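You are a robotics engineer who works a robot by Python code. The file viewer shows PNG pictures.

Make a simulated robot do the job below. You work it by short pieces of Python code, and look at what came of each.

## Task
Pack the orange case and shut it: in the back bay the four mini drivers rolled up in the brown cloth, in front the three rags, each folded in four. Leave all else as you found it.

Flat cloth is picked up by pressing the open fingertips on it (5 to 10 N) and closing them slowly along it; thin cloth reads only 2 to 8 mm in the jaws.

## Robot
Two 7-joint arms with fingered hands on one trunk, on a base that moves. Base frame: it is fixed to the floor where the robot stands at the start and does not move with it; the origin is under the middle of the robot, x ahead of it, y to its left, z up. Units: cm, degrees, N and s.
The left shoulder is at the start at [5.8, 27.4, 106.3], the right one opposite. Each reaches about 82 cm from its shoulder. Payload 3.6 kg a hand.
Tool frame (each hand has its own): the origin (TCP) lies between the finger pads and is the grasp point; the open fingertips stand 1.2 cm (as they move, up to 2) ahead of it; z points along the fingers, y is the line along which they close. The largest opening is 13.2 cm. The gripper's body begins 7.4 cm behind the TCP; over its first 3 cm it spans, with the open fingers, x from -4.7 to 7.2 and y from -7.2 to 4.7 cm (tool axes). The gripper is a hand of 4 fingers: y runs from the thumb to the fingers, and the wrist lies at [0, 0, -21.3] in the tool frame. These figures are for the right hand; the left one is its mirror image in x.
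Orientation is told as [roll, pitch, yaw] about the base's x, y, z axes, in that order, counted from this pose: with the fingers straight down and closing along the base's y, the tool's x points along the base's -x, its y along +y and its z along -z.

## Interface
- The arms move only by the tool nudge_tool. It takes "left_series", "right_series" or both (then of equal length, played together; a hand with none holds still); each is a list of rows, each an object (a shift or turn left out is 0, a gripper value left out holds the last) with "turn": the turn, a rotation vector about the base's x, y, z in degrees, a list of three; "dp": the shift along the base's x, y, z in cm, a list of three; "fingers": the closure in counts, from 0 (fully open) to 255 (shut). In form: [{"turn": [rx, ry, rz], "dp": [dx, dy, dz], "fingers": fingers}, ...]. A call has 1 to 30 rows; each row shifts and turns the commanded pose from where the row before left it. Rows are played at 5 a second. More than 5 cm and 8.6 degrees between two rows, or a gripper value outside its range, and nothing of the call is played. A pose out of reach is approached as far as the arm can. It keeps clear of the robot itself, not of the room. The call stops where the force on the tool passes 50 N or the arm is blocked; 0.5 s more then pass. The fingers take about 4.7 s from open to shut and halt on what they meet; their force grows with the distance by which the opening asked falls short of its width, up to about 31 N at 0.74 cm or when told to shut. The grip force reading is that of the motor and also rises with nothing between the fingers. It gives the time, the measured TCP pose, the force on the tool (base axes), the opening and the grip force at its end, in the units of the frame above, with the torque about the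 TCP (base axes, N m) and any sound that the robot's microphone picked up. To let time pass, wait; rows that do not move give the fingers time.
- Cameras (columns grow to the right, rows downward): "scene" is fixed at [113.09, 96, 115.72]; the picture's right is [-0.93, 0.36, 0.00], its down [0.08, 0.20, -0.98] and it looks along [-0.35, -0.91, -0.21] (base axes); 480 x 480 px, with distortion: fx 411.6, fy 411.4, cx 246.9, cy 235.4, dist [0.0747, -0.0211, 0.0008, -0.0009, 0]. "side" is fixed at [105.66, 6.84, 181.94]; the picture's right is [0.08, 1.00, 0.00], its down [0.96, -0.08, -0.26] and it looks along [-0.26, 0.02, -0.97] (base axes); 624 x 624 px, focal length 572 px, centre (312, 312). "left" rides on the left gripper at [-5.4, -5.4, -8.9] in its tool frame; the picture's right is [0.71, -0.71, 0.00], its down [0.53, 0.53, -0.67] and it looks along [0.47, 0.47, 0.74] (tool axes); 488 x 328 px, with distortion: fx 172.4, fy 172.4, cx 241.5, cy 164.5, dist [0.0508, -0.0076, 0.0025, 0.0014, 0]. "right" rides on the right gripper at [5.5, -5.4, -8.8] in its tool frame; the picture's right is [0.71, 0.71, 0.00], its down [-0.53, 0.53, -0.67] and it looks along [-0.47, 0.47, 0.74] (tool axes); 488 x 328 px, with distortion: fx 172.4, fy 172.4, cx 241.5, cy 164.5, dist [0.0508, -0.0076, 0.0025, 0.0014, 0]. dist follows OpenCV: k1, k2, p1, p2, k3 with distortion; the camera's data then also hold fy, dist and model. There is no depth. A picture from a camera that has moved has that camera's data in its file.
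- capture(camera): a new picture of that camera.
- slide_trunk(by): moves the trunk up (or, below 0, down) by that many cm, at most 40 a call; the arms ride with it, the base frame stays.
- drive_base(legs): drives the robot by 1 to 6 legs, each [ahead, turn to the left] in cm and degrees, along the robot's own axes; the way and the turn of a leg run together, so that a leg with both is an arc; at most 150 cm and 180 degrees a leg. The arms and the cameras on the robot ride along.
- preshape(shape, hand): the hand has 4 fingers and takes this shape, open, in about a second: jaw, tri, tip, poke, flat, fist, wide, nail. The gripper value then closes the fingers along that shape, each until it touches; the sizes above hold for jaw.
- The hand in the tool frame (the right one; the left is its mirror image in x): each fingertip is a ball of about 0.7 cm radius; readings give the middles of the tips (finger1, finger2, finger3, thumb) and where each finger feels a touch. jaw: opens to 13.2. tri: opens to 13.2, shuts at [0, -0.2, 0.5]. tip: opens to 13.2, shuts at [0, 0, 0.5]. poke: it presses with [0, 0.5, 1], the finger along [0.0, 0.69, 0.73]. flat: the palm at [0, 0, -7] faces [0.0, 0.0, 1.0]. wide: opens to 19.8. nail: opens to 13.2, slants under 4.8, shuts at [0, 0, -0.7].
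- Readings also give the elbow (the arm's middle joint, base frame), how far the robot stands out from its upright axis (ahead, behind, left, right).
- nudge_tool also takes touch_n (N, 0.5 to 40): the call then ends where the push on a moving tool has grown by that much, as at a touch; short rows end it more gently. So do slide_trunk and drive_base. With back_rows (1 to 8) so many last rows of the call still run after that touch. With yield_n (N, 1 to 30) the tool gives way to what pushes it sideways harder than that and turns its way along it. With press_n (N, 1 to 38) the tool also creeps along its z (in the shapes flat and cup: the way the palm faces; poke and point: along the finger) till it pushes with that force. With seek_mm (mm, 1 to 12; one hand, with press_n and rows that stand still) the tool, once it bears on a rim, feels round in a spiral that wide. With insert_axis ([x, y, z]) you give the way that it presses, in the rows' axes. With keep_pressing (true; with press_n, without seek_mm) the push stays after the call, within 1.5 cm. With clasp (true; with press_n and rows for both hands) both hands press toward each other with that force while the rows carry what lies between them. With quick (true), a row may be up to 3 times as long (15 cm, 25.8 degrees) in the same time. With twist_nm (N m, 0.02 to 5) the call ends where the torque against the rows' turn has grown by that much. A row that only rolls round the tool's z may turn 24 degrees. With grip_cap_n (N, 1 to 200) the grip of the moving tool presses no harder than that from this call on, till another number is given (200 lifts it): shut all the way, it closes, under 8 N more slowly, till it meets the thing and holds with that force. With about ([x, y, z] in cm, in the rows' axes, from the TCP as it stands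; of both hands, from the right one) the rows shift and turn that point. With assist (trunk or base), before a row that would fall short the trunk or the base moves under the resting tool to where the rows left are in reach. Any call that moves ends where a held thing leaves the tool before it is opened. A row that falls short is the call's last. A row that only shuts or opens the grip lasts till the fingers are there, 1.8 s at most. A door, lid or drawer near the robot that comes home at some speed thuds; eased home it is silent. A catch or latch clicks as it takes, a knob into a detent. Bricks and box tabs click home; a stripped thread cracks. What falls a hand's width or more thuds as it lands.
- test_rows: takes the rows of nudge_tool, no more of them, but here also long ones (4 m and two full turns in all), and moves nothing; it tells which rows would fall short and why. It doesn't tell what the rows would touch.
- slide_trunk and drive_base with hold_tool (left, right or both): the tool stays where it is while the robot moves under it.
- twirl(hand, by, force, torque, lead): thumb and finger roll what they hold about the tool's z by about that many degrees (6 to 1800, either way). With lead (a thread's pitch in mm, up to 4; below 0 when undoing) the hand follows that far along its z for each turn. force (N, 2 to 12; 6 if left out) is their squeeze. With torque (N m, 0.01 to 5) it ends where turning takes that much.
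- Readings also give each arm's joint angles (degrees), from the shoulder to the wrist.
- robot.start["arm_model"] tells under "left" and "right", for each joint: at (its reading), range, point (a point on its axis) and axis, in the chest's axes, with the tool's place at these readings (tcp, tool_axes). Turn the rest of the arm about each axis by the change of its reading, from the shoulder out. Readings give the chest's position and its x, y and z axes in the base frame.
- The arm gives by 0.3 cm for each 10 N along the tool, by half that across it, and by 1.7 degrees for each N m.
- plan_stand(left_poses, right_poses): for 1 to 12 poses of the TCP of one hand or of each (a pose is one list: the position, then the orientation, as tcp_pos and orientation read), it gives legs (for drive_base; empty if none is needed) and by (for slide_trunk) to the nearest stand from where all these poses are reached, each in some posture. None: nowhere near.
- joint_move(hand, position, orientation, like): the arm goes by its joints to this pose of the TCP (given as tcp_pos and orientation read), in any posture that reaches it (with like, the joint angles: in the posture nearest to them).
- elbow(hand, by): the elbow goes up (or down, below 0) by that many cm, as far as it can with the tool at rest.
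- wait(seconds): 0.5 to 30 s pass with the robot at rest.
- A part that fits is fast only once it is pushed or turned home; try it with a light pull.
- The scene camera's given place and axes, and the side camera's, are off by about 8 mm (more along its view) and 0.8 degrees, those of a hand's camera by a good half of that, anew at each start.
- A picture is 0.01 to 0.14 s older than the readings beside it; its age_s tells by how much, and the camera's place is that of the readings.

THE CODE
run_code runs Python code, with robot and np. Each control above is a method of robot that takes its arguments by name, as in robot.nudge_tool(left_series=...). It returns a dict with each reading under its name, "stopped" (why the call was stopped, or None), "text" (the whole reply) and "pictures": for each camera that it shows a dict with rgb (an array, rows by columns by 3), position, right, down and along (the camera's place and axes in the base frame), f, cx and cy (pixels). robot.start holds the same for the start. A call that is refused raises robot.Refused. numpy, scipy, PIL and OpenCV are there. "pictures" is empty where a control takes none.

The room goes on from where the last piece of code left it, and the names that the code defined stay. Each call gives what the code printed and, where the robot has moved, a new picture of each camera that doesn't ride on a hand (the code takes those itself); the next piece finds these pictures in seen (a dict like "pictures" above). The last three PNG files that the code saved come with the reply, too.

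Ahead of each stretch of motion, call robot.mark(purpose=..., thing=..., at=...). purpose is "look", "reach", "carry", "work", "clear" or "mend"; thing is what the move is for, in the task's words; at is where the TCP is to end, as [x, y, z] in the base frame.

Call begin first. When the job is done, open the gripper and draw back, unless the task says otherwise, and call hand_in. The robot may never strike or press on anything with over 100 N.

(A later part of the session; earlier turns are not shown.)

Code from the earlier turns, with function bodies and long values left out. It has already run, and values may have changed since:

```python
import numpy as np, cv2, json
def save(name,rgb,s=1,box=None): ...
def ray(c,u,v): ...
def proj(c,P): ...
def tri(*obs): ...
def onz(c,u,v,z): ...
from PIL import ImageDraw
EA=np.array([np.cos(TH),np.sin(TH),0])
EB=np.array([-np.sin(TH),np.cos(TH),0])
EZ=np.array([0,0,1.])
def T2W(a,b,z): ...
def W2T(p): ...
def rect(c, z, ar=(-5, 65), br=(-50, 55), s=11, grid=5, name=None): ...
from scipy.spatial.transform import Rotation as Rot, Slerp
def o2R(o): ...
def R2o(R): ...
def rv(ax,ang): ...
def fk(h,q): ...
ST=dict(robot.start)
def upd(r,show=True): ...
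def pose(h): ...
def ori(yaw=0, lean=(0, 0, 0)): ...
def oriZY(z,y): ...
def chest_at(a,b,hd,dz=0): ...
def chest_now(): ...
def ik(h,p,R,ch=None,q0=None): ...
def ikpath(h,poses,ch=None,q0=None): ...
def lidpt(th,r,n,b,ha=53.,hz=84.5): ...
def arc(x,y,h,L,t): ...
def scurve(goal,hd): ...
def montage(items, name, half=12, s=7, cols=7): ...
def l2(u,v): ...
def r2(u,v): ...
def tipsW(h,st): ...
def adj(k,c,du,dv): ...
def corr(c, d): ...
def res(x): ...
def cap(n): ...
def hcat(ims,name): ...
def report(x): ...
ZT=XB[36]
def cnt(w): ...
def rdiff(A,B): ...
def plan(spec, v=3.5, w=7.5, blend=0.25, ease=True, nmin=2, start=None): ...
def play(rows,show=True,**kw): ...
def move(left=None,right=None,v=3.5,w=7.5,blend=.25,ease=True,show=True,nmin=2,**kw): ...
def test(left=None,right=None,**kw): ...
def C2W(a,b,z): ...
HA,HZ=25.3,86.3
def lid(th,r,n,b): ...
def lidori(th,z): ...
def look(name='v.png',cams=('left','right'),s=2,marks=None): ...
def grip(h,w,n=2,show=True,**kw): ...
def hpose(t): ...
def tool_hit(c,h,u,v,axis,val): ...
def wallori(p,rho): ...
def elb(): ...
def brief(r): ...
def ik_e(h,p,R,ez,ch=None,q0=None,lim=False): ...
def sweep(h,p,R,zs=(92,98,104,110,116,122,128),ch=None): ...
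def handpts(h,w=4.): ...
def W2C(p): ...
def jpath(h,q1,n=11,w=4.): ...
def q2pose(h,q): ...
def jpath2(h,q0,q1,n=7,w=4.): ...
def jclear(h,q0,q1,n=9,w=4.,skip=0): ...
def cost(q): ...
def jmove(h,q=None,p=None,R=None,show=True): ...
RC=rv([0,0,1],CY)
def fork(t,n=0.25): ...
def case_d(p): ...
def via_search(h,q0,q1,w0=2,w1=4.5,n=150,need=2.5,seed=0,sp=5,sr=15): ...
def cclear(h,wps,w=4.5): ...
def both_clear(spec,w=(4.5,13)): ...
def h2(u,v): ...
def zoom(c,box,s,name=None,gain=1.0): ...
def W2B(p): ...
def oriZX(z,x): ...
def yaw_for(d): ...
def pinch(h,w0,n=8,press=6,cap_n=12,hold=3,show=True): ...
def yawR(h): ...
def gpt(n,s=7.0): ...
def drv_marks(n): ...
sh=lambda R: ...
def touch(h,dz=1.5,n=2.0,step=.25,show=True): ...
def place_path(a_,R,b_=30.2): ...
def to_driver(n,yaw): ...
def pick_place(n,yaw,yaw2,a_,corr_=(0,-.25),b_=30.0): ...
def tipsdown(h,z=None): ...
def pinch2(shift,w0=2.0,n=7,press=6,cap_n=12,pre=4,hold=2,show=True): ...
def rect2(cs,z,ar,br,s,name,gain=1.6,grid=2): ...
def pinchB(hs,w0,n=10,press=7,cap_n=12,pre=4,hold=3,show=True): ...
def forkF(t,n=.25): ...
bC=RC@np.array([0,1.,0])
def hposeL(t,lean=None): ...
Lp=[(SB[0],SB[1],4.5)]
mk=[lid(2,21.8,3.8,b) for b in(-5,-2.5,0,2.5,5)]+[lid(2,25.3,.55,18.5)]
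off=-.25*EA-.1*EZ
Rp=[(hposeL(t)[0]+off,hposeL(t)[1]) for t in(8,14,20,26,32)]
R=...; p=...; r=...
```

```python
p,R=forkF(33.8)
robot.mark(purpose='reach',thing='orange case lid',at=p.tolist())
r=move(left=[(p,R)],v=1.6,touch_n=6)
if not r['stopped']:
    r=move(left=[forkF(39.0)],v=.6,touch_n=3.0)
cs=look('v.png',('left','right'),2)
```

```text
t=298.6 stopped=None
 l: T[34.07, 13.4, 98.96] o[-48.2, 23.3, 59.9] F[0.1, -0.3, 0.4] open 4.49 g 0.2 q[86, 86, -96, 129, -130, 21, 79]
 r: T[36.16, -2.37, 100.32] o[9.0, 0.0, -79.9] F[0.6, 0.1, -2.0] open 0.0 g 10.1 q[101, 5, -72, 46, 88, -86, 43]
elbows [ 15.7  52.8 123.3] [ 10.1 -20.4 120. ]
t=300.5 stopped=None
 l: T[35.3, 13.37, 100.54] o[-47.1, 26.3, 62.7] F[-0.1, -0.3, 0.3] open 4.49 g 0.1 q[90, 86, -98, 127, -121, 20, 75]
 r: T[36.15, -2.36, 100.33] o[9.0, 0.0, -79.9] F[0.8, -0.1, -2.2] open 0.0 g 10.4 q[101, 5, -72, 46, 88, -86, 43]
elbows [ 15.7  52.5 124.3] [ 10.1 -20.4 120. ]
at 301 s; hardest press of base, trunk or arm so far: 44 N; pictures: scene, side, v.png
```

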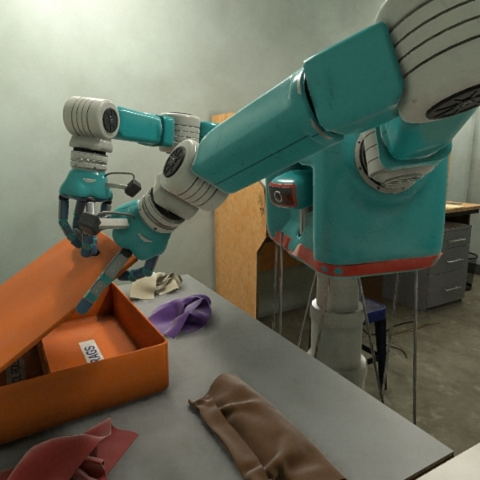

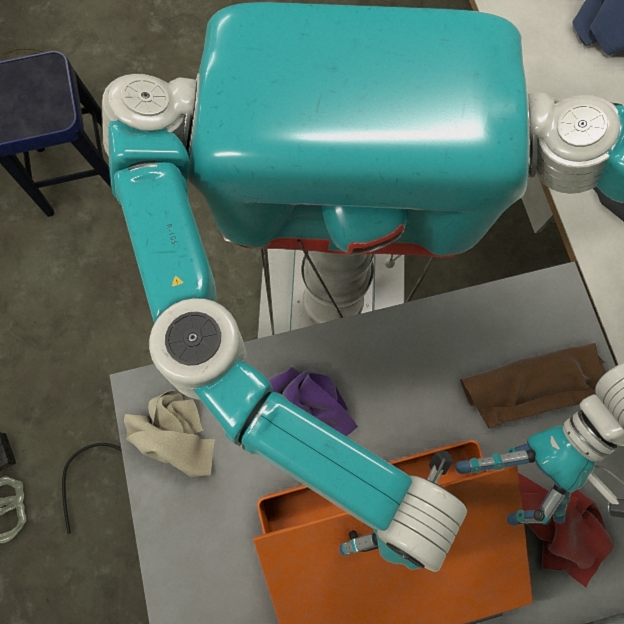

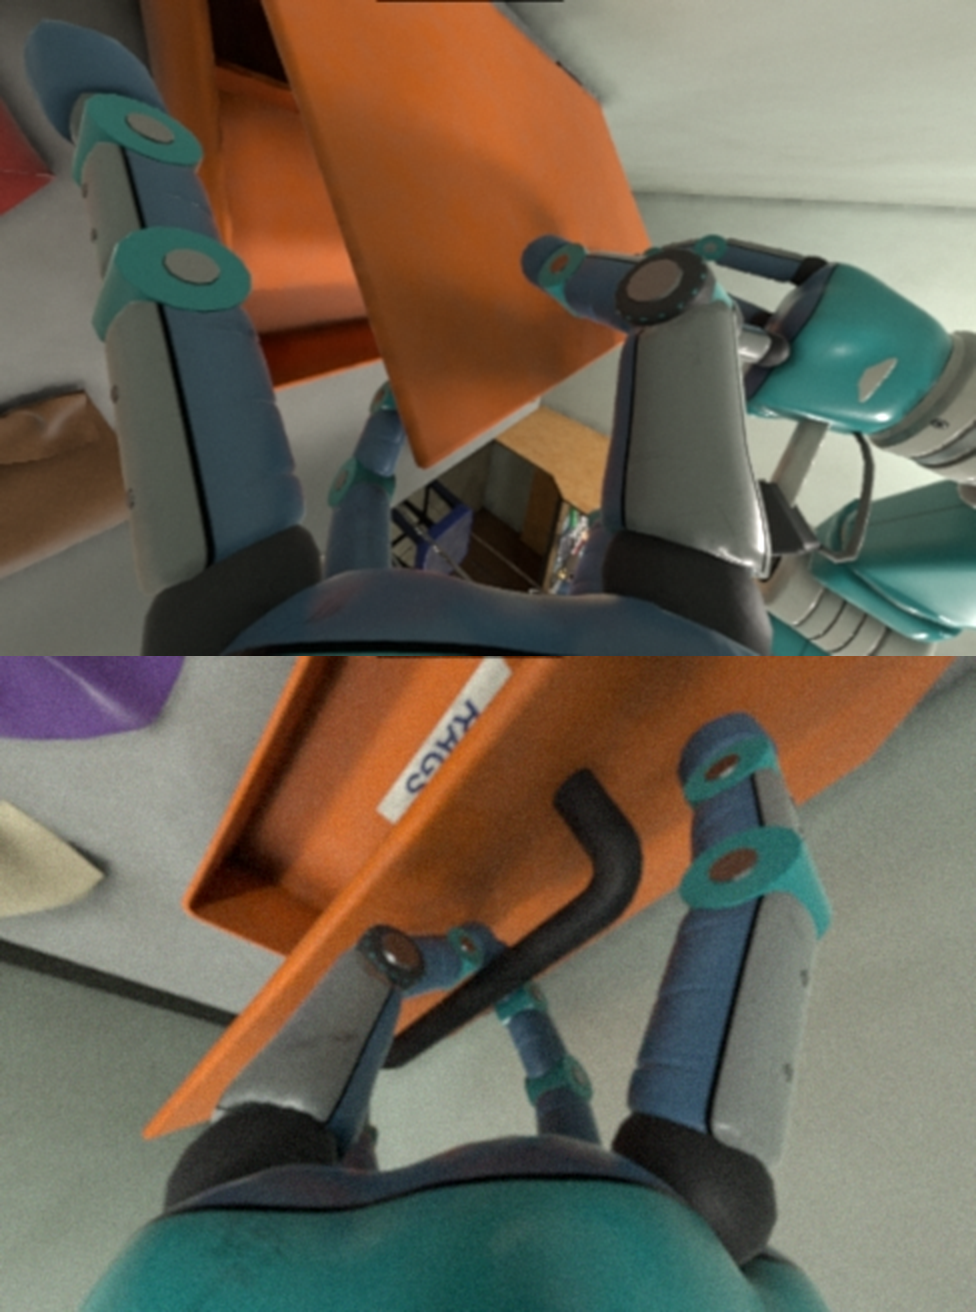

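```python
robot.mark(purpose='work',thing='orange case lid',at=forkF(41)[0].tolist())
r=move(left=[forkF(41.0)],v=.4,touch_n=1.5)
p,R=pose('right')
Rp=[(p-4.2*R[:,2],R),(T2W(27,-6,105.5),ori(-80,(0,-6,0))),(T2W(17,-13,101),ori(-65))]
LIDTH=34;t=test(right=Rp);both_clear({'right':Rp},(4.5,3.6))
print(r['left_force'],r['right_force'],r.get('left_touch'))
```

```text
t=302.7 stopped=stopped in row 4 (left hand): the force on the tool changed by as much as was asked; the commanded pose now lies on the row's line, as far along as the tool got
 l: T[35.7, 13.35, 100.95] o[-46.2, 27.0, 64.1] F[-1.0, -0.6, -0.8] open 4.46 g 0.2 q[91, 86, -98, 126, -118, 20, 74]
 r: T[36.15, -2.35, 100.38] o[9.0, 0.0, -79.9] F[1.2, 0.0, -0.8] open 0.0 g 9.8 q[101, 5, -72, 46, 88, -86, 43]
  left_touch: [None, [0.02, 2.55, 0.38], None, None]
  stopped in row 4 (left hand): the force on the tool changed by as much as was asked; the commanded pose now lies on the row's line, as far along as the tool got
elbows [ 15.8  52.4 124.6] [ 10.1 -20.4 120. ]
10 rows: every row is in reach
right fingertips at the last pose, as now bent (base frame): [[93.7, 10.5, 100.4], [98.4, 4.7, 100.4], [102.0, -1.8, 100.5], [97.7, 4.2, 100.4]]
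min hands, caseL, caseR, tableL, tableR [ 0.7 -0.7 -0.4 18.4 21.7]
[-1.0, -0.6, -0.8] [1.2, 0.0, -0.8] [None, [0.02, 2.55, 0.38], None, None]
at 303 s; hardest press of base, trunk or arm so far: 44 N; pictures: scene, side
```

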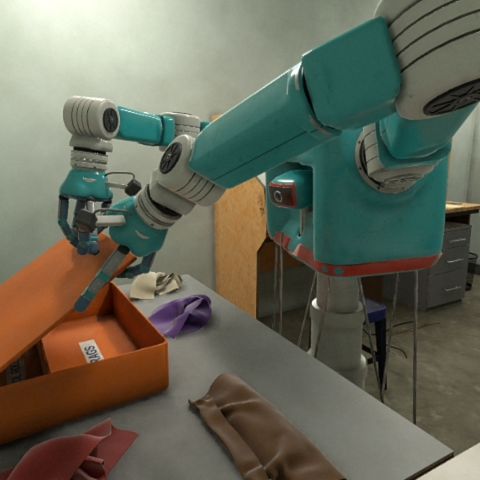

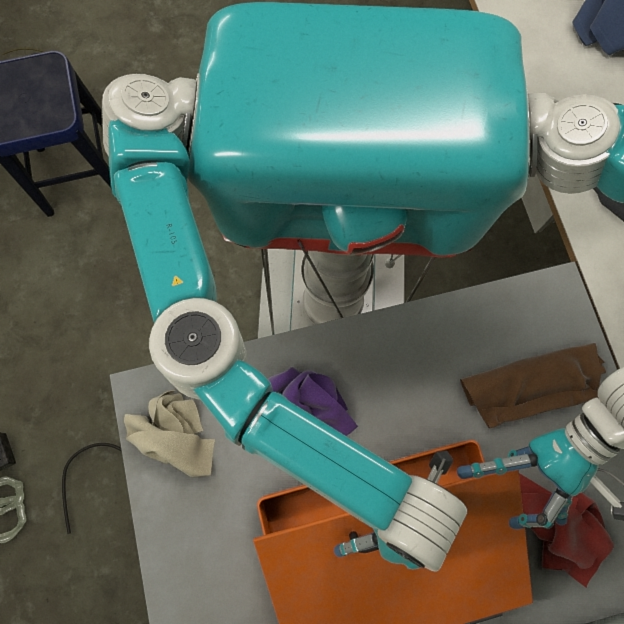

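```python
p,R=pose('right')
Rp=[(p+3.8*EZ+.3*EA-.3*EB,R),(T2W(31,-8.5,105.5),ori(-84,(0,-7,0))),(T2W(17,-15,101),ori(-65))]
t=test(right=Rp);both_clear({'right':Rp},(4.5,2.4))
if 'every row' in t['text']:
    robot.mark(purpose='clear',thing='orange case lid',at=Rp[-1][0].tolist())
    r=upd(robot.nudge_tool(right_series=[{'fingers':cnt(2.3)},{'dp':(.15*EA+.2*EZ).tolist()},{'dp':(.15*EA+.2*EZ).tolist()}]))
    if r['left_force'][2]<-1.5 and not r['stopped']:
        r=move(right=Rp,v=2.6)
    cs=look('v.png',('left','right'),2)
```

```text
11 rows: every row is in reach
right fingertips at the last pose, as now bent (base frame): [[93.4, 9.5, 101.2], [98.8, 2.7, 100.6], [103.0, -4.8, 101.2], [97.9, 2.2, 100.6]]
min hands, caseL, caseR, tableL, tableR [ 2.7 -0.7  0.  18.4 21.7]
t=305.7 stopped=None
 l: T[35.68, 13.4, 100.94] o[-46.3, 27.0, 64.1] F[-1.4, -1.6, -2.6] open 4.53 g 0.0 q[91, 86, -98, 126, -118, 20, 74]
 r: T[36.45, -2.33, 100.74] o[9.0, 0.0, -79.9] F[1.1, -0.3, 1.5] open 2.25 g 0.1 q[102, 5, -72, 44, 89, -86, 42]
  left_touch: [None, [-0.01, 2.63, 0.42], None, None]
  right_touch: [None, None, None, [0.13, -2.27, 1.29]]
elbows [ 15.8  52.4 124.6] [ 10.  -19.8 120.2]
t=309.1 stopped=None
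 l: T[35.66, 13.4, 100.96] o[-46.3, 27.0, 64.0] F[-0.5, -0.3, -0.6] open 4.46 g 0.0 q[91, 86, -98, 126, -117, 20, 74]
 r: T[16.94, -15.08, 101.04] o[0.1, -0.1, -56.1] F[0.2, 0.1, 0.0] open 2.19 g 0.0 q[89, 43, -67, 110, 97, -94, 45]
  left_touch: [None, [0.0, 2.44, 0.42], None, None]
elbows [ 15.7  52.4 124.5] [  4.  -40.9 120. ]
at 310 s; hardest press of base, trunk or arm so far: 44 N; pictures: scene, side, v.png
```

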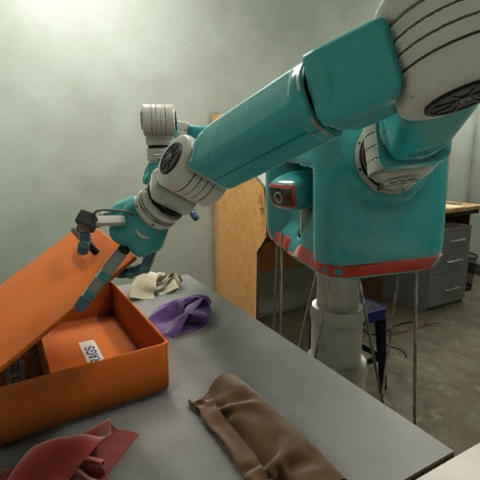

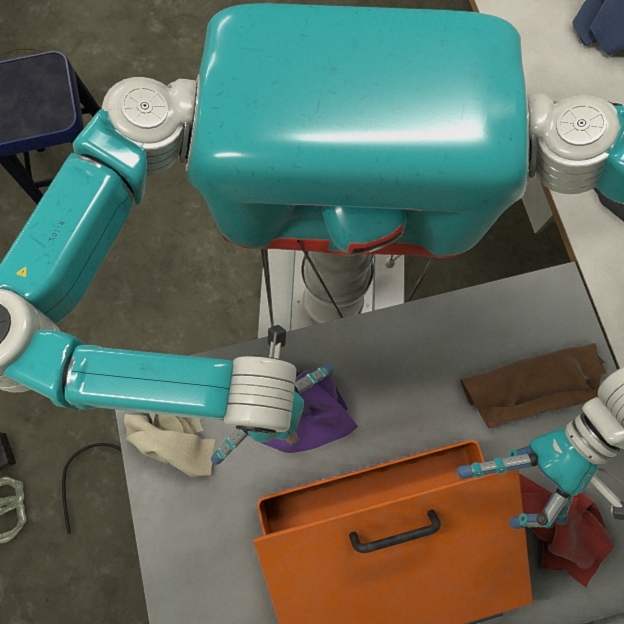

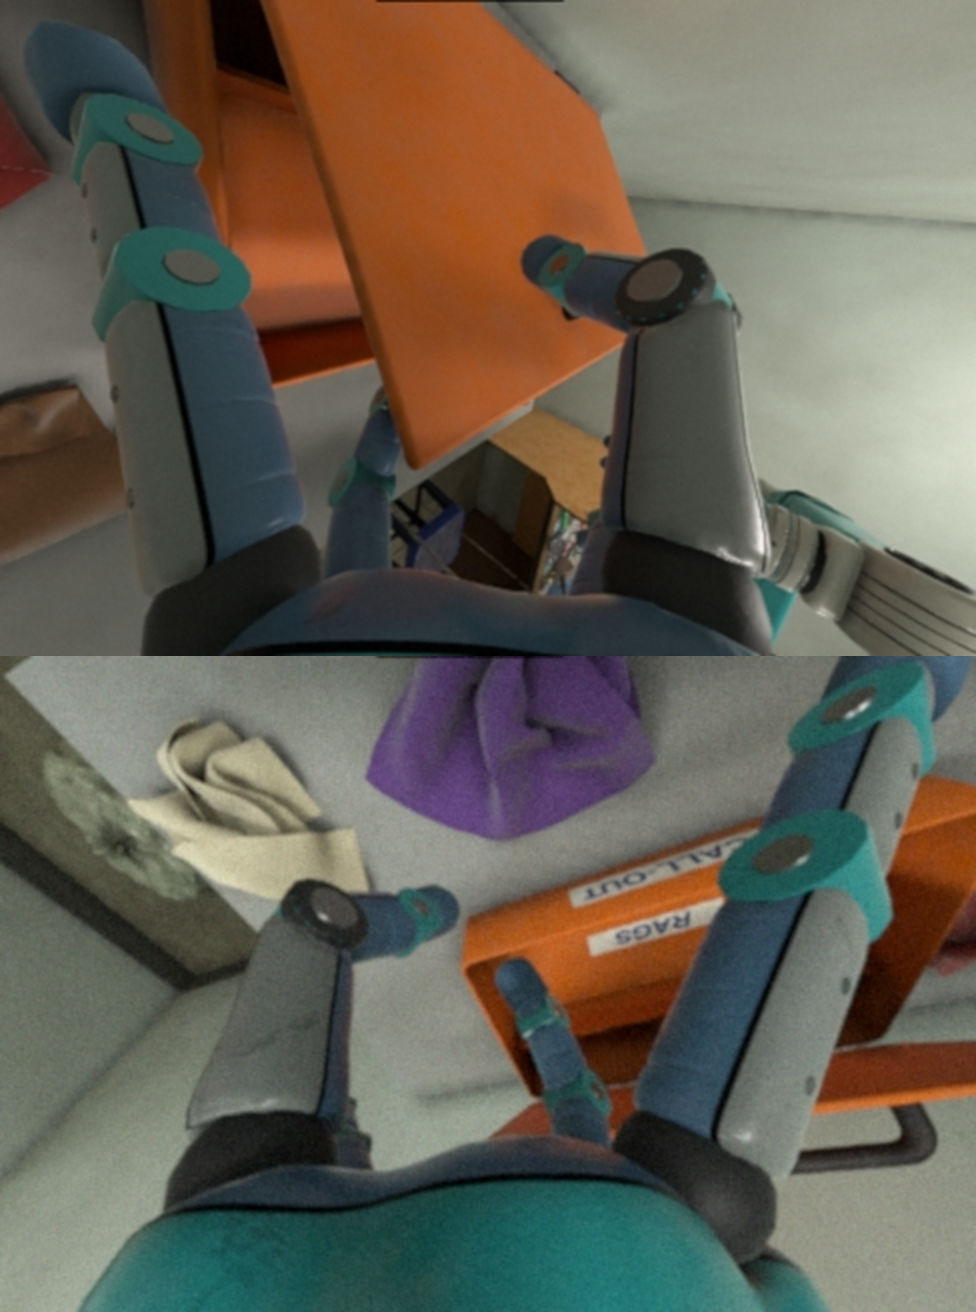

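```python
Lp=[forkF(t)+((w,) if w else ()) for t,w in((48,None),(56,None),(64,2.8),(72,None),(80,None),(88,None))]
t=test(left=Lp+[forkF(96)])
if 'every row' in t['text']:
    robot.mark(purpose='work',thing='orange case lid',at=forkF(96)[0].tolist())
    r=move(left=Lp,v=1.6)
    if not r['stopped']: r=move(left=[forkF(92),forkF(96.5)],v=.5,touch_n=4)
    print(r.get('left_touch'))
    cs=look('v.png',('left','right'),2,[lid(t,25.3,.3,18.5) for t in(90,93,96,99)])
```

```text
9 rows: every row is in reach
left fingertips at the last pose, as now bent (base frame): [[129.2, 42.5, 101.4], [129.0, 35.0, 107.7], [132.6, 31.8, 116.6], [133.9, 37.9, 108.6]]
t=313.4 stopped=None
 l: T[52.0, 13.69, 108.58] o[-23.5, 50.6, 97.5] F[-0.3, -0.6, 0.3] open 2.92 g 0.0 q[89, 71, -85, 81, -49, 35, 37]
 r: T[16.98, -15.08, 101.05] o[0.0, -0.1, -56.1] F[0.2, 0.1, 0.0] open 2.19 g 0.2 q[89, 43, -67, 110, 97, -94, 45]
  left_touch: [None, [-0.04, 1.75, 0.8], None, None]
elbows [ 20.8  46.5 123.1] [  4.  -40.8 120.1]
t=316.1 stopped=None
 l: T[55.24, 13.72, 108.43] o[-14.7, 52.7, 108.7] F[-0.1, -0.6, 0.0] open 2.81 g 0.1 q[88, 66, -84, 69, -45, 40, 38]
 r: T[16.98, -15.09, 101.04] o[0.0, -0.1, -56.1] F[0.2, 0.1, -0.1] open 2.19 g 0.0 q[89, 43, -67, 110, 97, -94, 45]
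elbows [ 22.3  44.  122.1] [  4.  -40.8 120.1]
None
at 318 s; hardest press of base, trunk or arm so far: 44 N; pictures: scene, side, v.png
```

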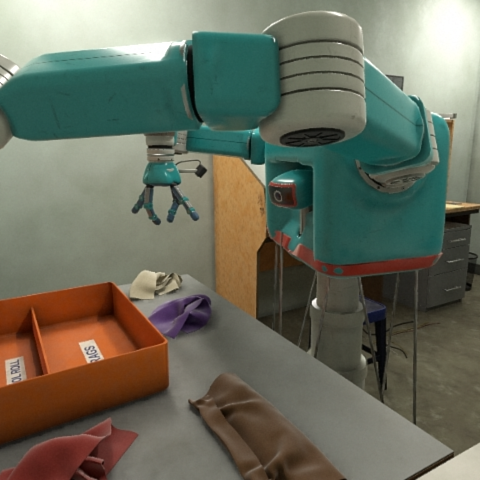

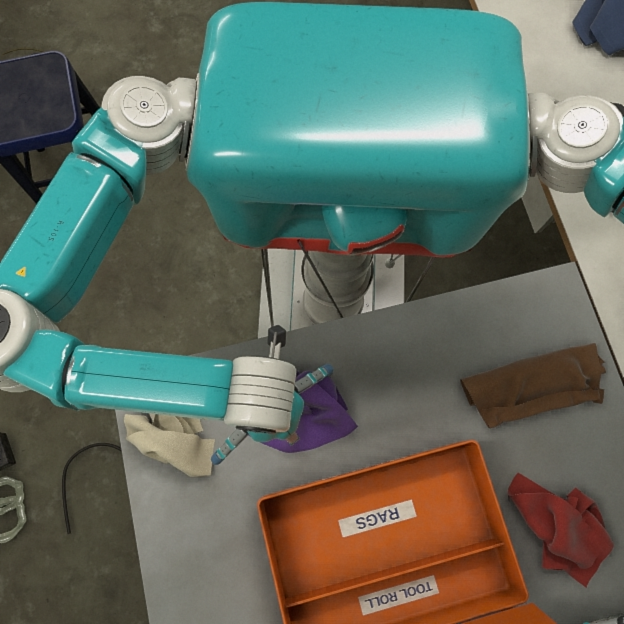

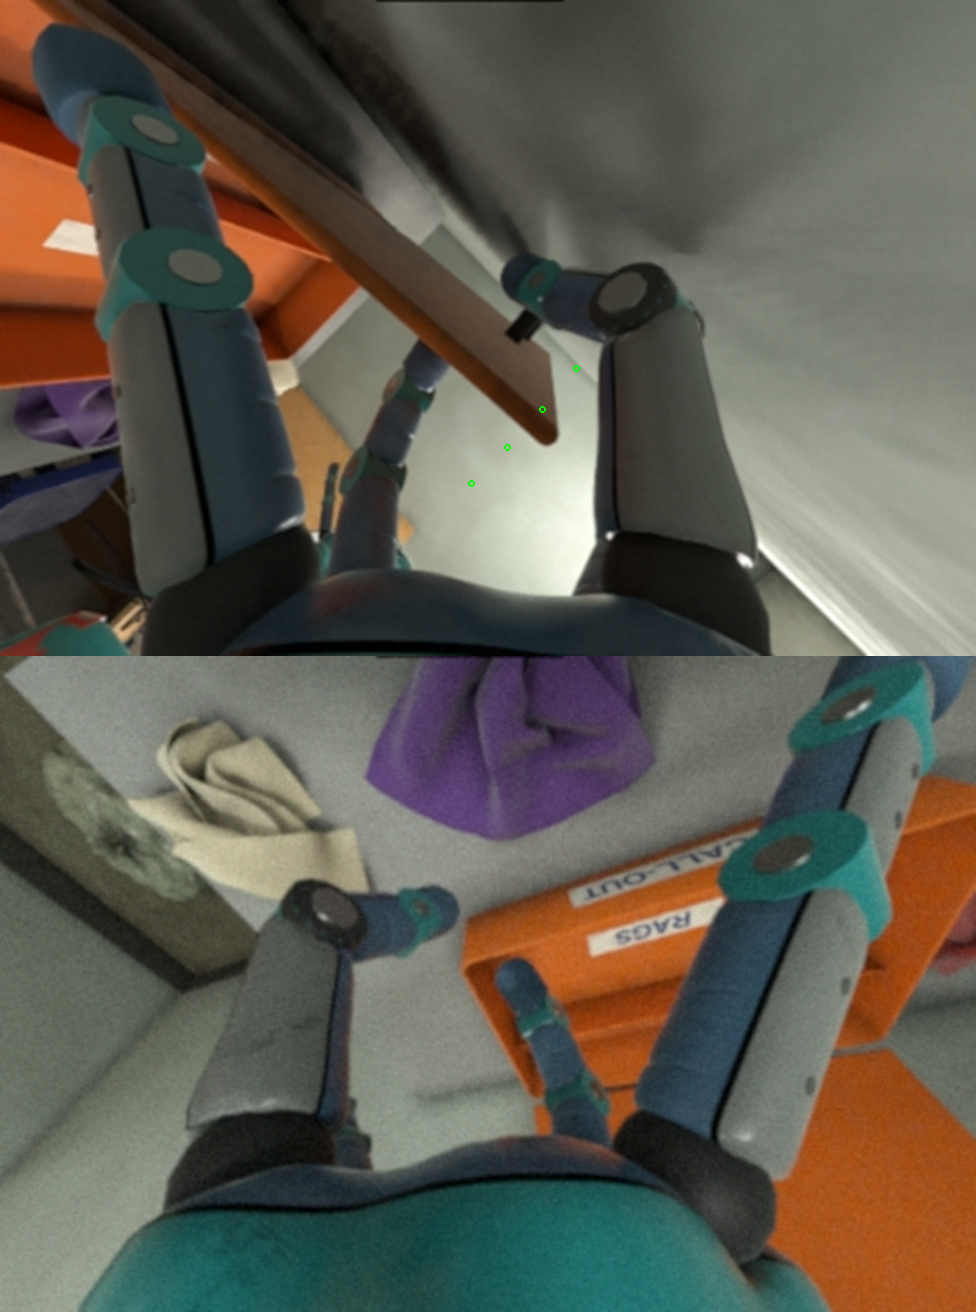

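```python
sd=cap('side');sc=cap('scene')
zoom(sd,(240,420,560,624),3.6,'z1.png',1.3)
zoom(sc,(0,265,200,460),5.5,'z2.png',1.3)
rect2([sd,cs['right']],86.3,(22,56),(-26,20),20,'r.png',1.3)
```

```text
at 319 s; hardest press of base, trunk or arm so far: 44 N; pictures: z1.png, z2.png, r.png
```

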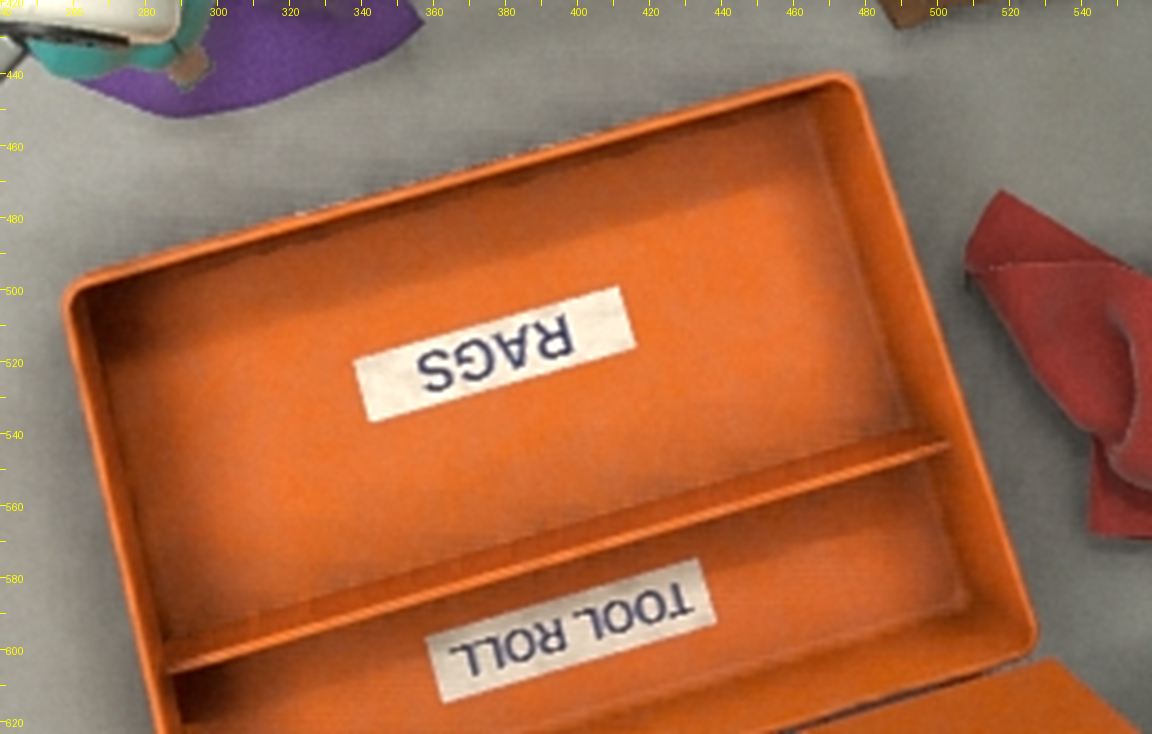

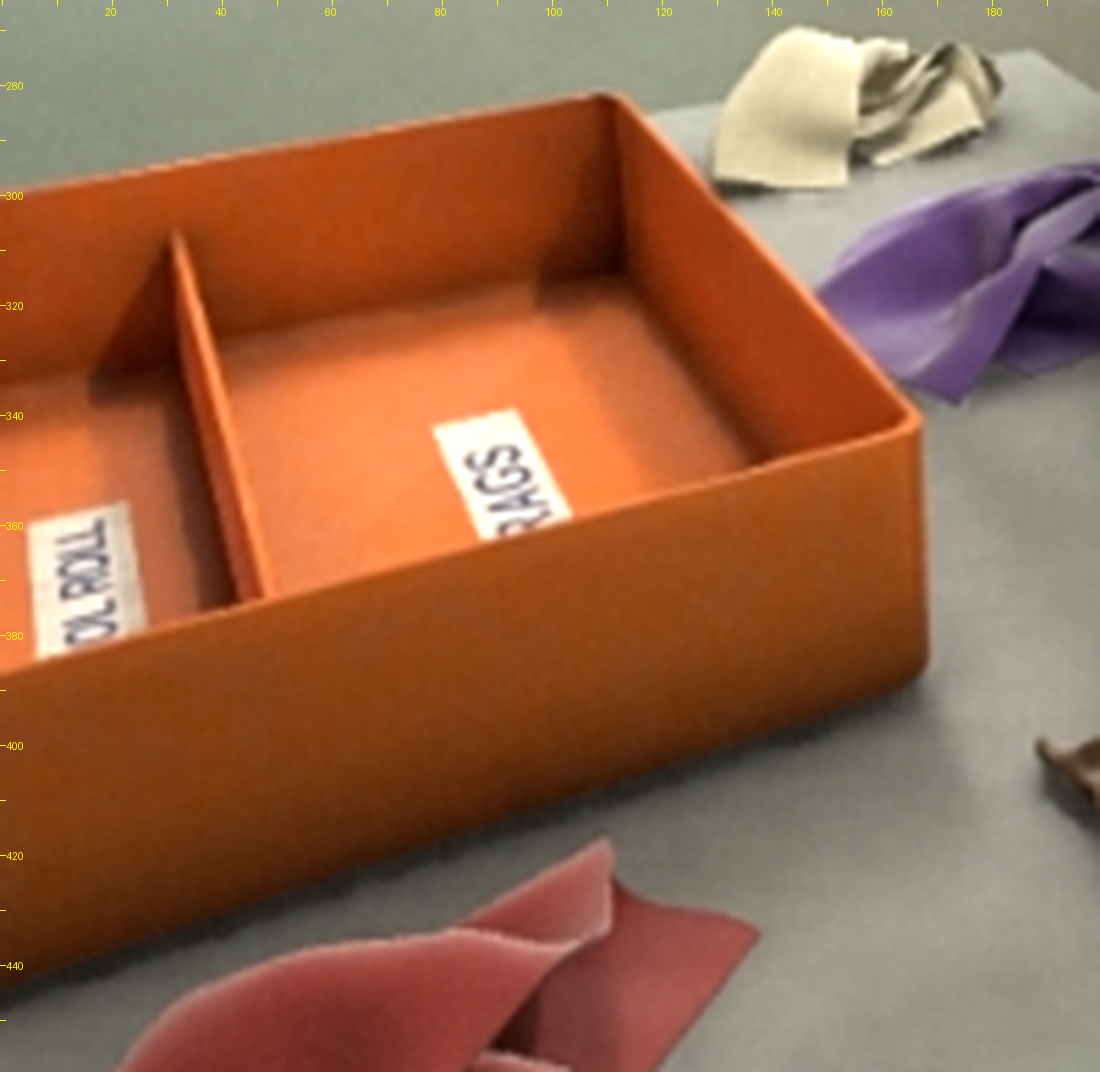

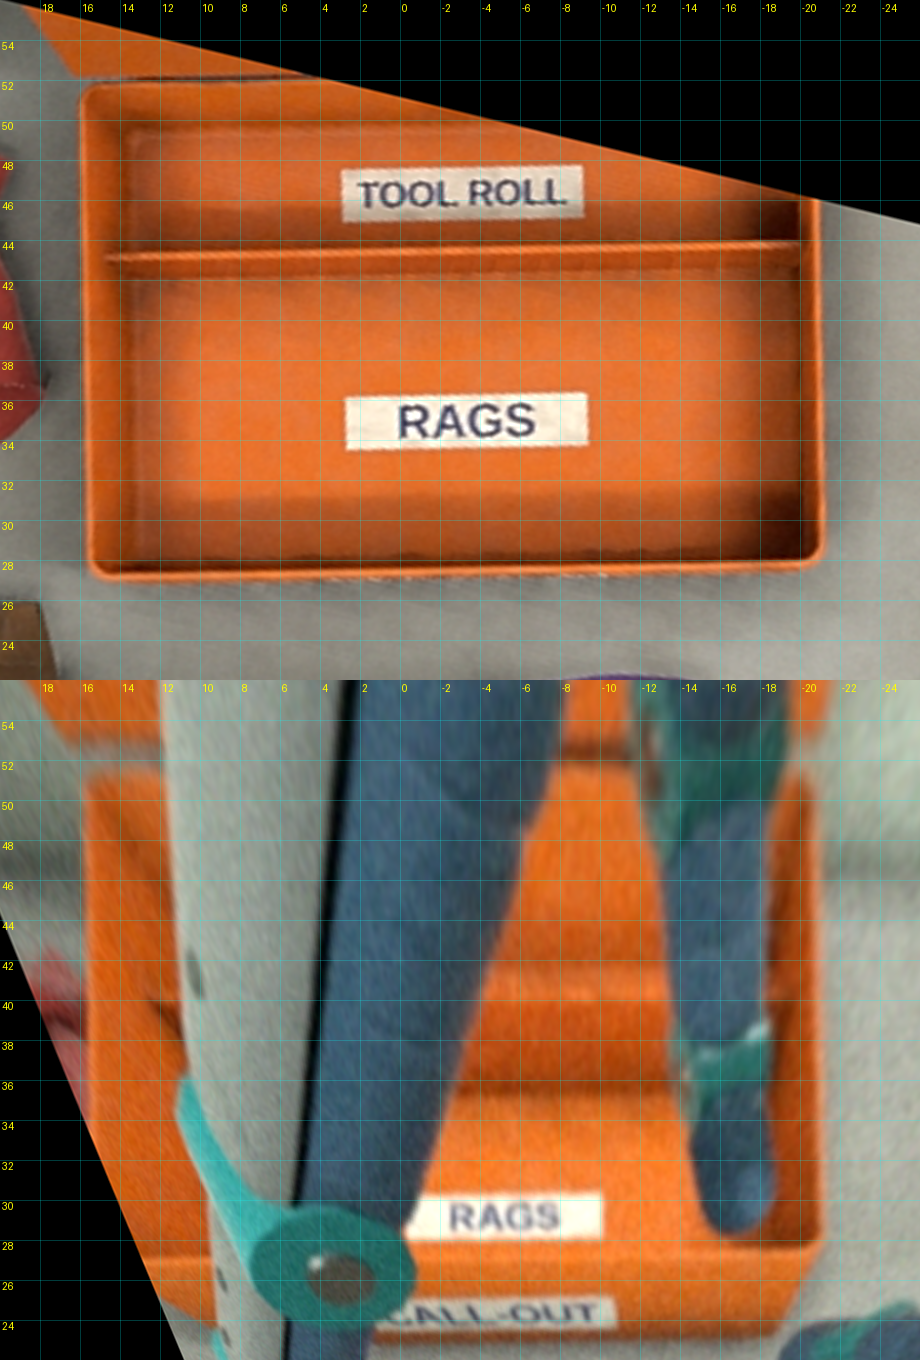

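```python
def show(p): return W2C(p).round(2)
def tr(*o):
    p=tri(*o);p=p[0] if isinstance(p,tuple) else p
    return p
print('divider right top',show(tr((sd,284.5,605),(sc,31.5,306.5))))
print('label RAGS far right',show(tr((sd,342,536),(sc,78,341.5))),'near right',show(tr((sd,337.5,519.5),(sc,93,338.7))))
print('label ROLL near right',show(tr((sd,357.5,596.5),(sc,22.7,355.5))),'far right',show(tr((sd,362.3,614.3),(sc,4,359.5))))
for z in(83,83.5,84): print(z,show(onz(sd,502.5,542.5,z)),show(onz(sd,284.5,605,z)))
print('floor corners',[show(onz(sd,u,v,78.3)) for u,v in((507,587),(491,539),(465,450))])
print('rim',[show(onz(sd,u,v,86.3)) for u,v in((474,441),(259,499),(526,598),(480,612))])
c=cap('left');print([ (t,proj(c,lid(t,25.3,.3,18.5))[0].round(0)) for t in(93,96,99)]);zoom(c,(200,130,340,260),5,'z.png')
```

```text
divider right top [ 16.44 -17.99  83.53]
label RAGS far right [ 9.63 -6.54 78.51] near right [ 6.88 -6.57 78.37]
label ROLL near right [19.2  -6.55 78.3 ] far right [22.02 -6.53 78.36]
83 [16.56 18.05 83.  ] [ 16.51 -18.03  83.  ]
83.5 [16.47 17.91 83.5 ] [ 16.41 -17.99  83.5 ]
84 [16.37 17.77 84.  ] [ 16.32 -17.94  84.  ]
floor corners [array([24.16, 17.73, 78.3 ]), array([16.47, 17.64, 78.3 ]), array([ 1.49, 18.09, 78.3 ])]
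rim [array([ 0.2 , 17.87, 86.3 ]), array([ 5.000e-02, -1.794e+01,  8.630e+01]), array([24.26, 17.93, 86.3 ]), array([24.31, 10.55, 86.3 ])]
[(93, array([253., 223.])), (96, array([270., 204.])), (99, array([287., 184.]))]
at 319 s; hardest press of base, trunk or arm so far: 44 N; pictures: z.png
```

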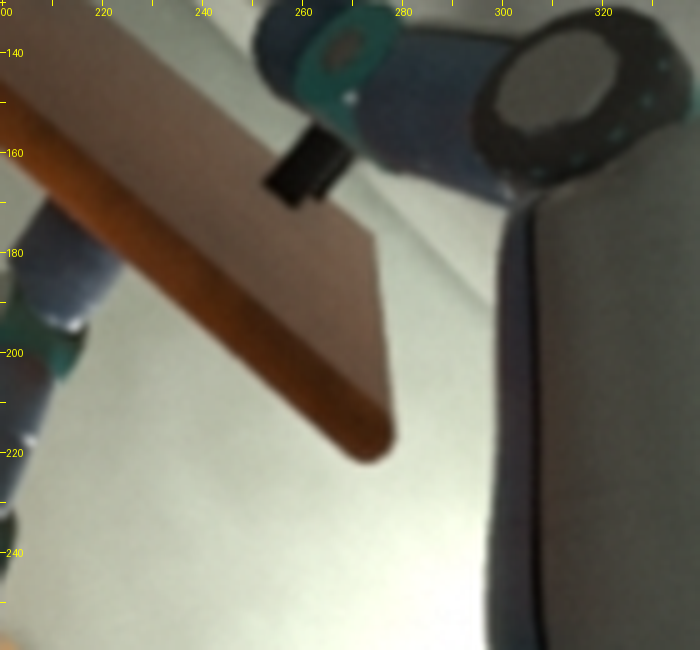

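```python
LIDTH=95.5;ZF=78.35
def case_d(p):
    q=W2C(p)
    def box(q,c,h):
        d=np.abs(q-np.array(c))-np.array(h);return np.linalg.norm(np.maximum(d,0))+min(d.max(),0)
    t=np.radians(LIDTH);u=np.array([q[0]-HA,q[2]-HZ]);l=np.array([u@[-np.cos(t),np.sin(t)],q[1],u@[np.sin(t),np.cos(t)]])
    D=[box(l,[12.7,0,.25],[12.7,18.5,.35]),box(q,[.15,0,82.1],[.25,18.3,4.25]),box(q,[24.35,0,82.1],[.25,18.3,4.25]),box(q,[12.25,18.05,82.1],[12.3,.25,4.25]),box(q,[12.25,-18.05,82.1],[12.3,.25,4.25]),
       box(q,[16.45,0,80.7],[.22,18,2.85]),box(q,[12.25,0,78.1],[12.3,18.3,.25]),60.3-W2T(p)[0]]
    return min(D)
p,R=pose('left')
Lp=[(p-6.5*R[:,2],R),(T2W(40,26,106),Slerp([0,1],Rot.from_matrix([R,ori(135)]))(.55).as_matrix()),(T2W(22,32,92),ori(135))]
t=test(left=Lp);both_clear({'left':Lp},(2.8,2.2))
q=ikpath('left',Lp+[(T2W(19,32,ZT+1.7),ori(135)),(T2W(22,26,97),ori(135)),(T2W(38,4,97),ori(135,(0,-10,0))),(T2W(45,1,88),ori(135,(0,-14,0))),(T2W(47.8,1,82.5),ori(135,(0,-14,0)))])
```

```text
16 rows: every row is in reach
left fingertips at the last pose, as now bent (base frame): [[88.1, 54.9, 92.6], [94.4, 47.9, 91.5], [103.4, 44.0, 93.0], [96.8, 51.3, 91.5]]
min hands, caseL, caseR, tableL, tableR [34.4  0.1 16.  12.9 22. ]
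l [ 52.8  18.4 112.2] err 0.0 0.0 [ 90  75 -83  76 -44  44  38] elbow [ 20.  48. 124.]
l [ 40.  26. 106.] err 0.0 0.0 [ 99  90 -92 105 -70  61  82] elbow [ 14.  53. 127.]
l [22. 32. 92.] err 0.0 0.0 [  89   97 -102  136  -91   66  117] elbow [ 11.  56. 125.]
l [19.  32.  79.6] err 0.0 0.0 [  70   85 -107  134 -116   54  132] elbow [ 15.  54. 119.]
l [22. 26. 97.] err 0.0 0.0 [ 94  88 -92 136 -82  74 126] elbow [ 15.  53. 126.]
l [38.  4. 97.] err 0.0 0.0 [ 99  42 -91  86 -85  75 124] elbow [ 25.  31. 124.]
l [45.  1. 88.] err 0.0 0.0 [ 90  28 -95  60 -91  67 114] elbow [ 25.  25. 117.]
l [47.8  1.  82.5] err 0.0 0.0 [ 84  19 -94  41 -90  63 103] elbow [ 24.  21. 112.]
at 319 s; hardest press of base, trunk or arm so far: 44 N; pictures: scene, side
```

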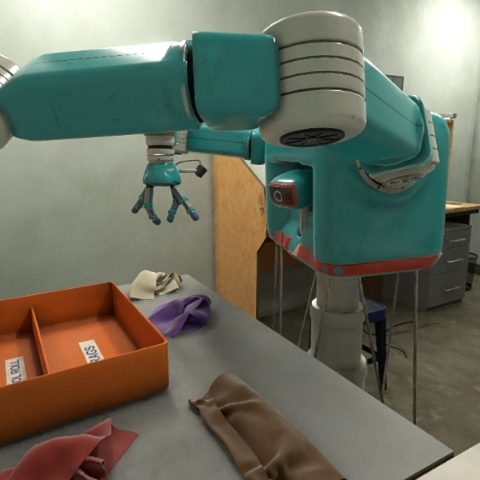

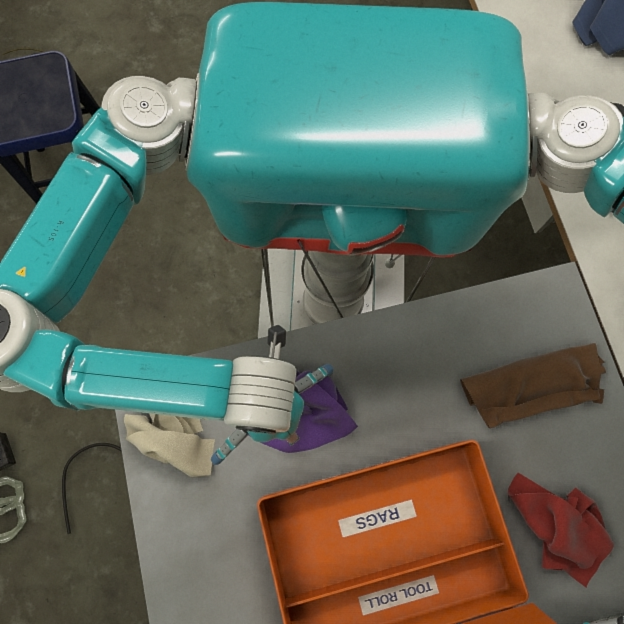

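```python
p,R=pose('left');r95=RC@np.array([-np.cos(np.radians(95.5)),0,np.sin(np.radians(95.5))])
Lp=[(p+4.6*bC+3.6*r95,R),(T2W(47,24,110),Slerp([0,1],Rot.from_matrix([R,ori(135)]))(.3).as_matrix()),(T2W(32,30,98),Slerp([0,1],Rot.from_matrix([R,ori(135)]))(.85).as_matrix()),(T2W(21,32,88),ori(135))]
t=test(left=Lp,v=3);both_clear({'left':Lp},(2.8,2.2))
if 'every row' in t['text']:
    robot.mark(purpose='reach',thing='tool roll (drivers in the brown cloth)',at=T2W(19.3,32,ZT+1.7).tolist())
    r=move(left=Lp,v=3)
    r=upd(robot.preshape(shape='jaw',hand='left'))
    print([W2T(p).round(1) for p in tipsW('left',ST)])
    cs=look('v.png',('left',),2)
    rect2([cs['left'],cap('side')],ZT+1.3,(10,30),(14,48),26,'r.png',1.6)
```

```text
20 rows: every row is in reach
left fingertips at the last pose, as now bent (base frame): [[87.2, 54.8, 88.7], [93.4, 47.7, 87.5], [102.4, 43.8, 89.0], [95.9, 51.1, 87.5]]
min hands, caseL, caseR, tableL, tableR [34.  -0.1 16.   8.9 22. ]
t=323.0 stopped=None
 l: T[20.95, 32.07, 88.08] o[-0.1, 0.0, 144.3] F[0.2, -0.2, 0.2] open 2.81 g 0.1 q[93, 94, -114, 137, -99, 59, 122]
 r: T[16.96, -15.07, 101.05] o[0.0, -0.1, -56.1] F[0.1, 0.1, 0.1] open 2.19 g 0.1 q[89, 43, -67, 110, 97, -94, 45]
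elbows [ 12.4  55.1 124.8] [  4.  -40.8 120.1]
t=324.2 stopped=None
 l: T[20.96, 32.05, 88.11] o[0.0, 0.0, 144.2] F[0.3, -0.2, 0.2] open 12.49 g 0.1 q[93, 94, -114, 137, -99, 59, 122]
 r: T[16.96, -15.08, 101.05] o[0.0, -0.1, -56.1] F[0.2, 0.1, 0.1] open 2.19 g 0.1 q[89, 43, -67, 110, 97, -94, 45]
elbows [ 12.4  55.1 124.8] [  4.  -40.8 120.1]
[array([15.8, 37.1, 87.4]), array([15.9, 27. , 87.4]), array([26.2, 26.9, 87.6]), array([26. , 37.1, 87.5])]
at 324 s; hardest press of base, trunk or arm so far: 44 N; pictures: scene, side, v.png, r.png
```

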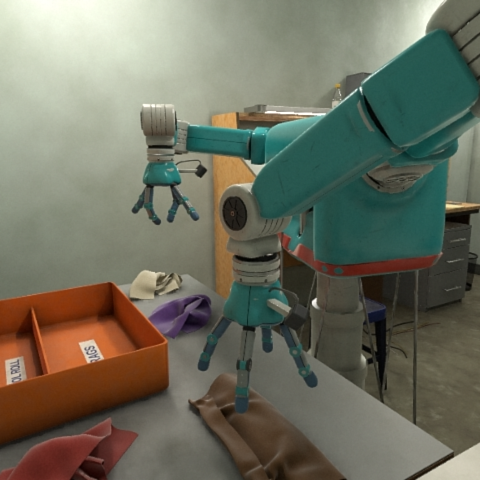

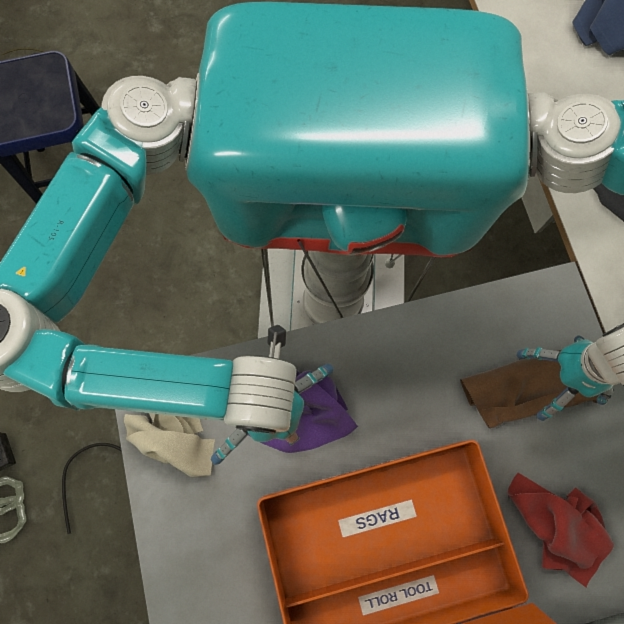

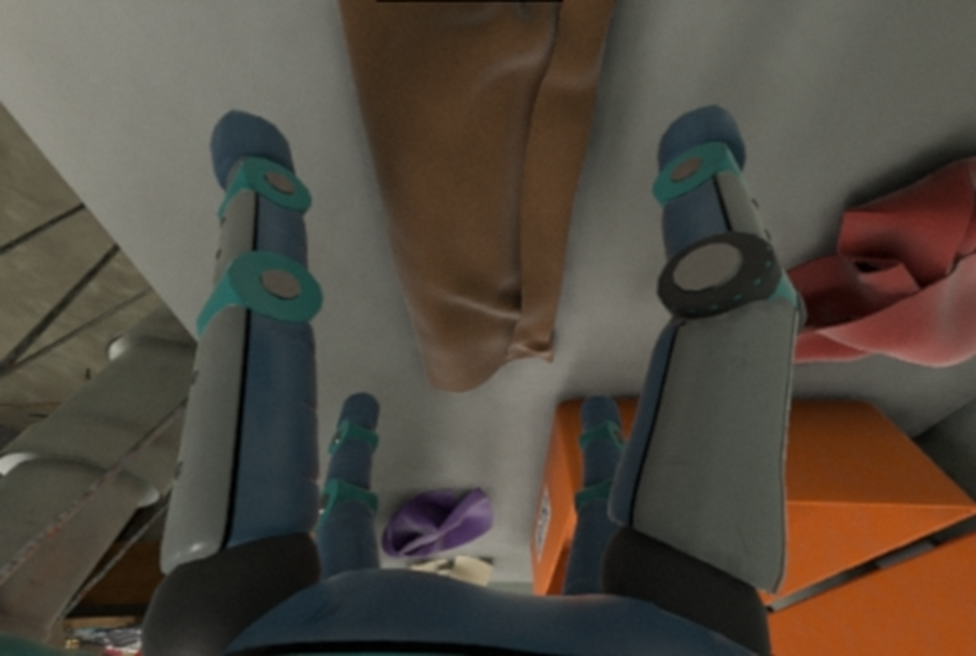

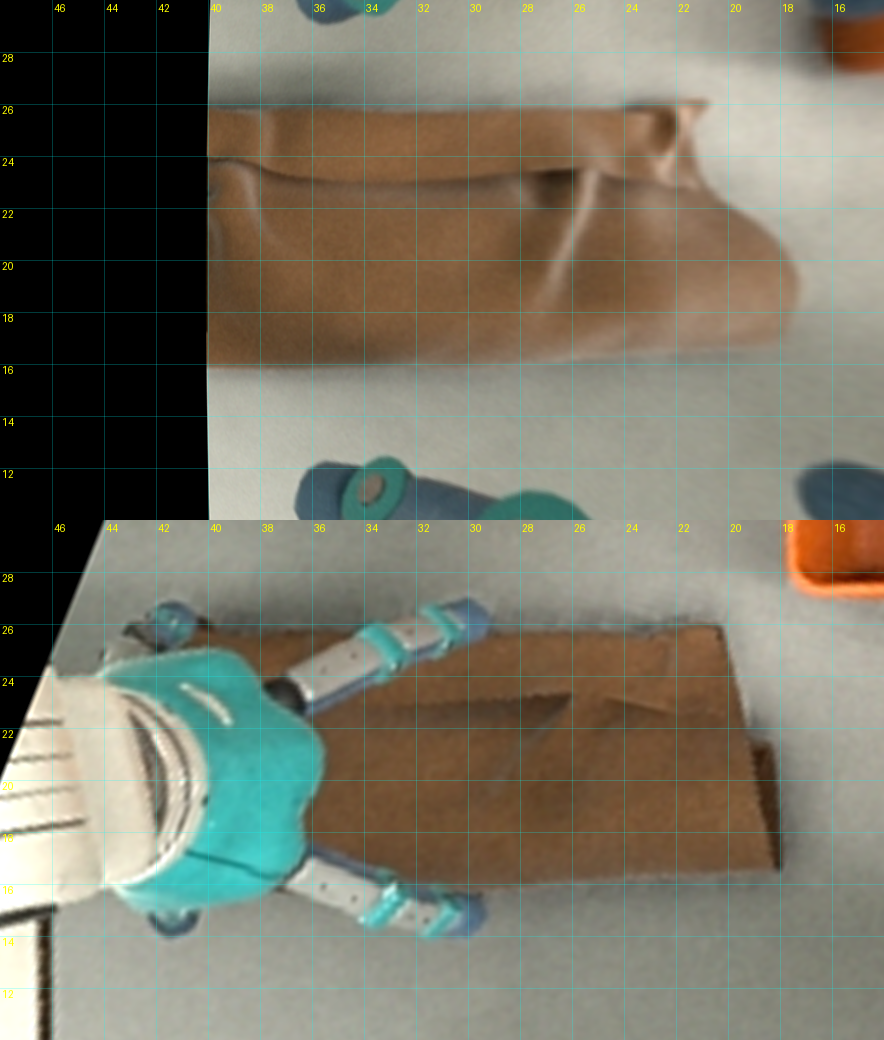

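```python
sc=cap('scene')
def ona(c,u,v,a):
    p1=W2T(onz(c,u,v,80));p0=W2T(c['position']);s=(a-p0[0])/(p1[0]-p0[0]);return (p0+s*(p1-p0)-[0,0,ZT]).round(2)
I=zoom(sc,(180,360,340,480),7,None,1.5);d=ImageDraw.Draw(I)
for a,z,col in((23.05,1.0,'red'),(23.05,2.0,'yellow'),(25.8,0.3,'cyan'),(25.8,1.3,'blue'),(16.3,2.0,'lime')):
    P=[(proj(sc,T2W(a,b,ZT+z))[0]+.5-[180,360])*7 for b in(22,27,32,37)]
    for x,y in P:d.ellipse([x-3,y-3,x+3,y+3],fill=col)
I.save('z.png')
```

```text
at 324 s; hardest press of base, trunk or arm so far: 44 N; pictures: z.png
```

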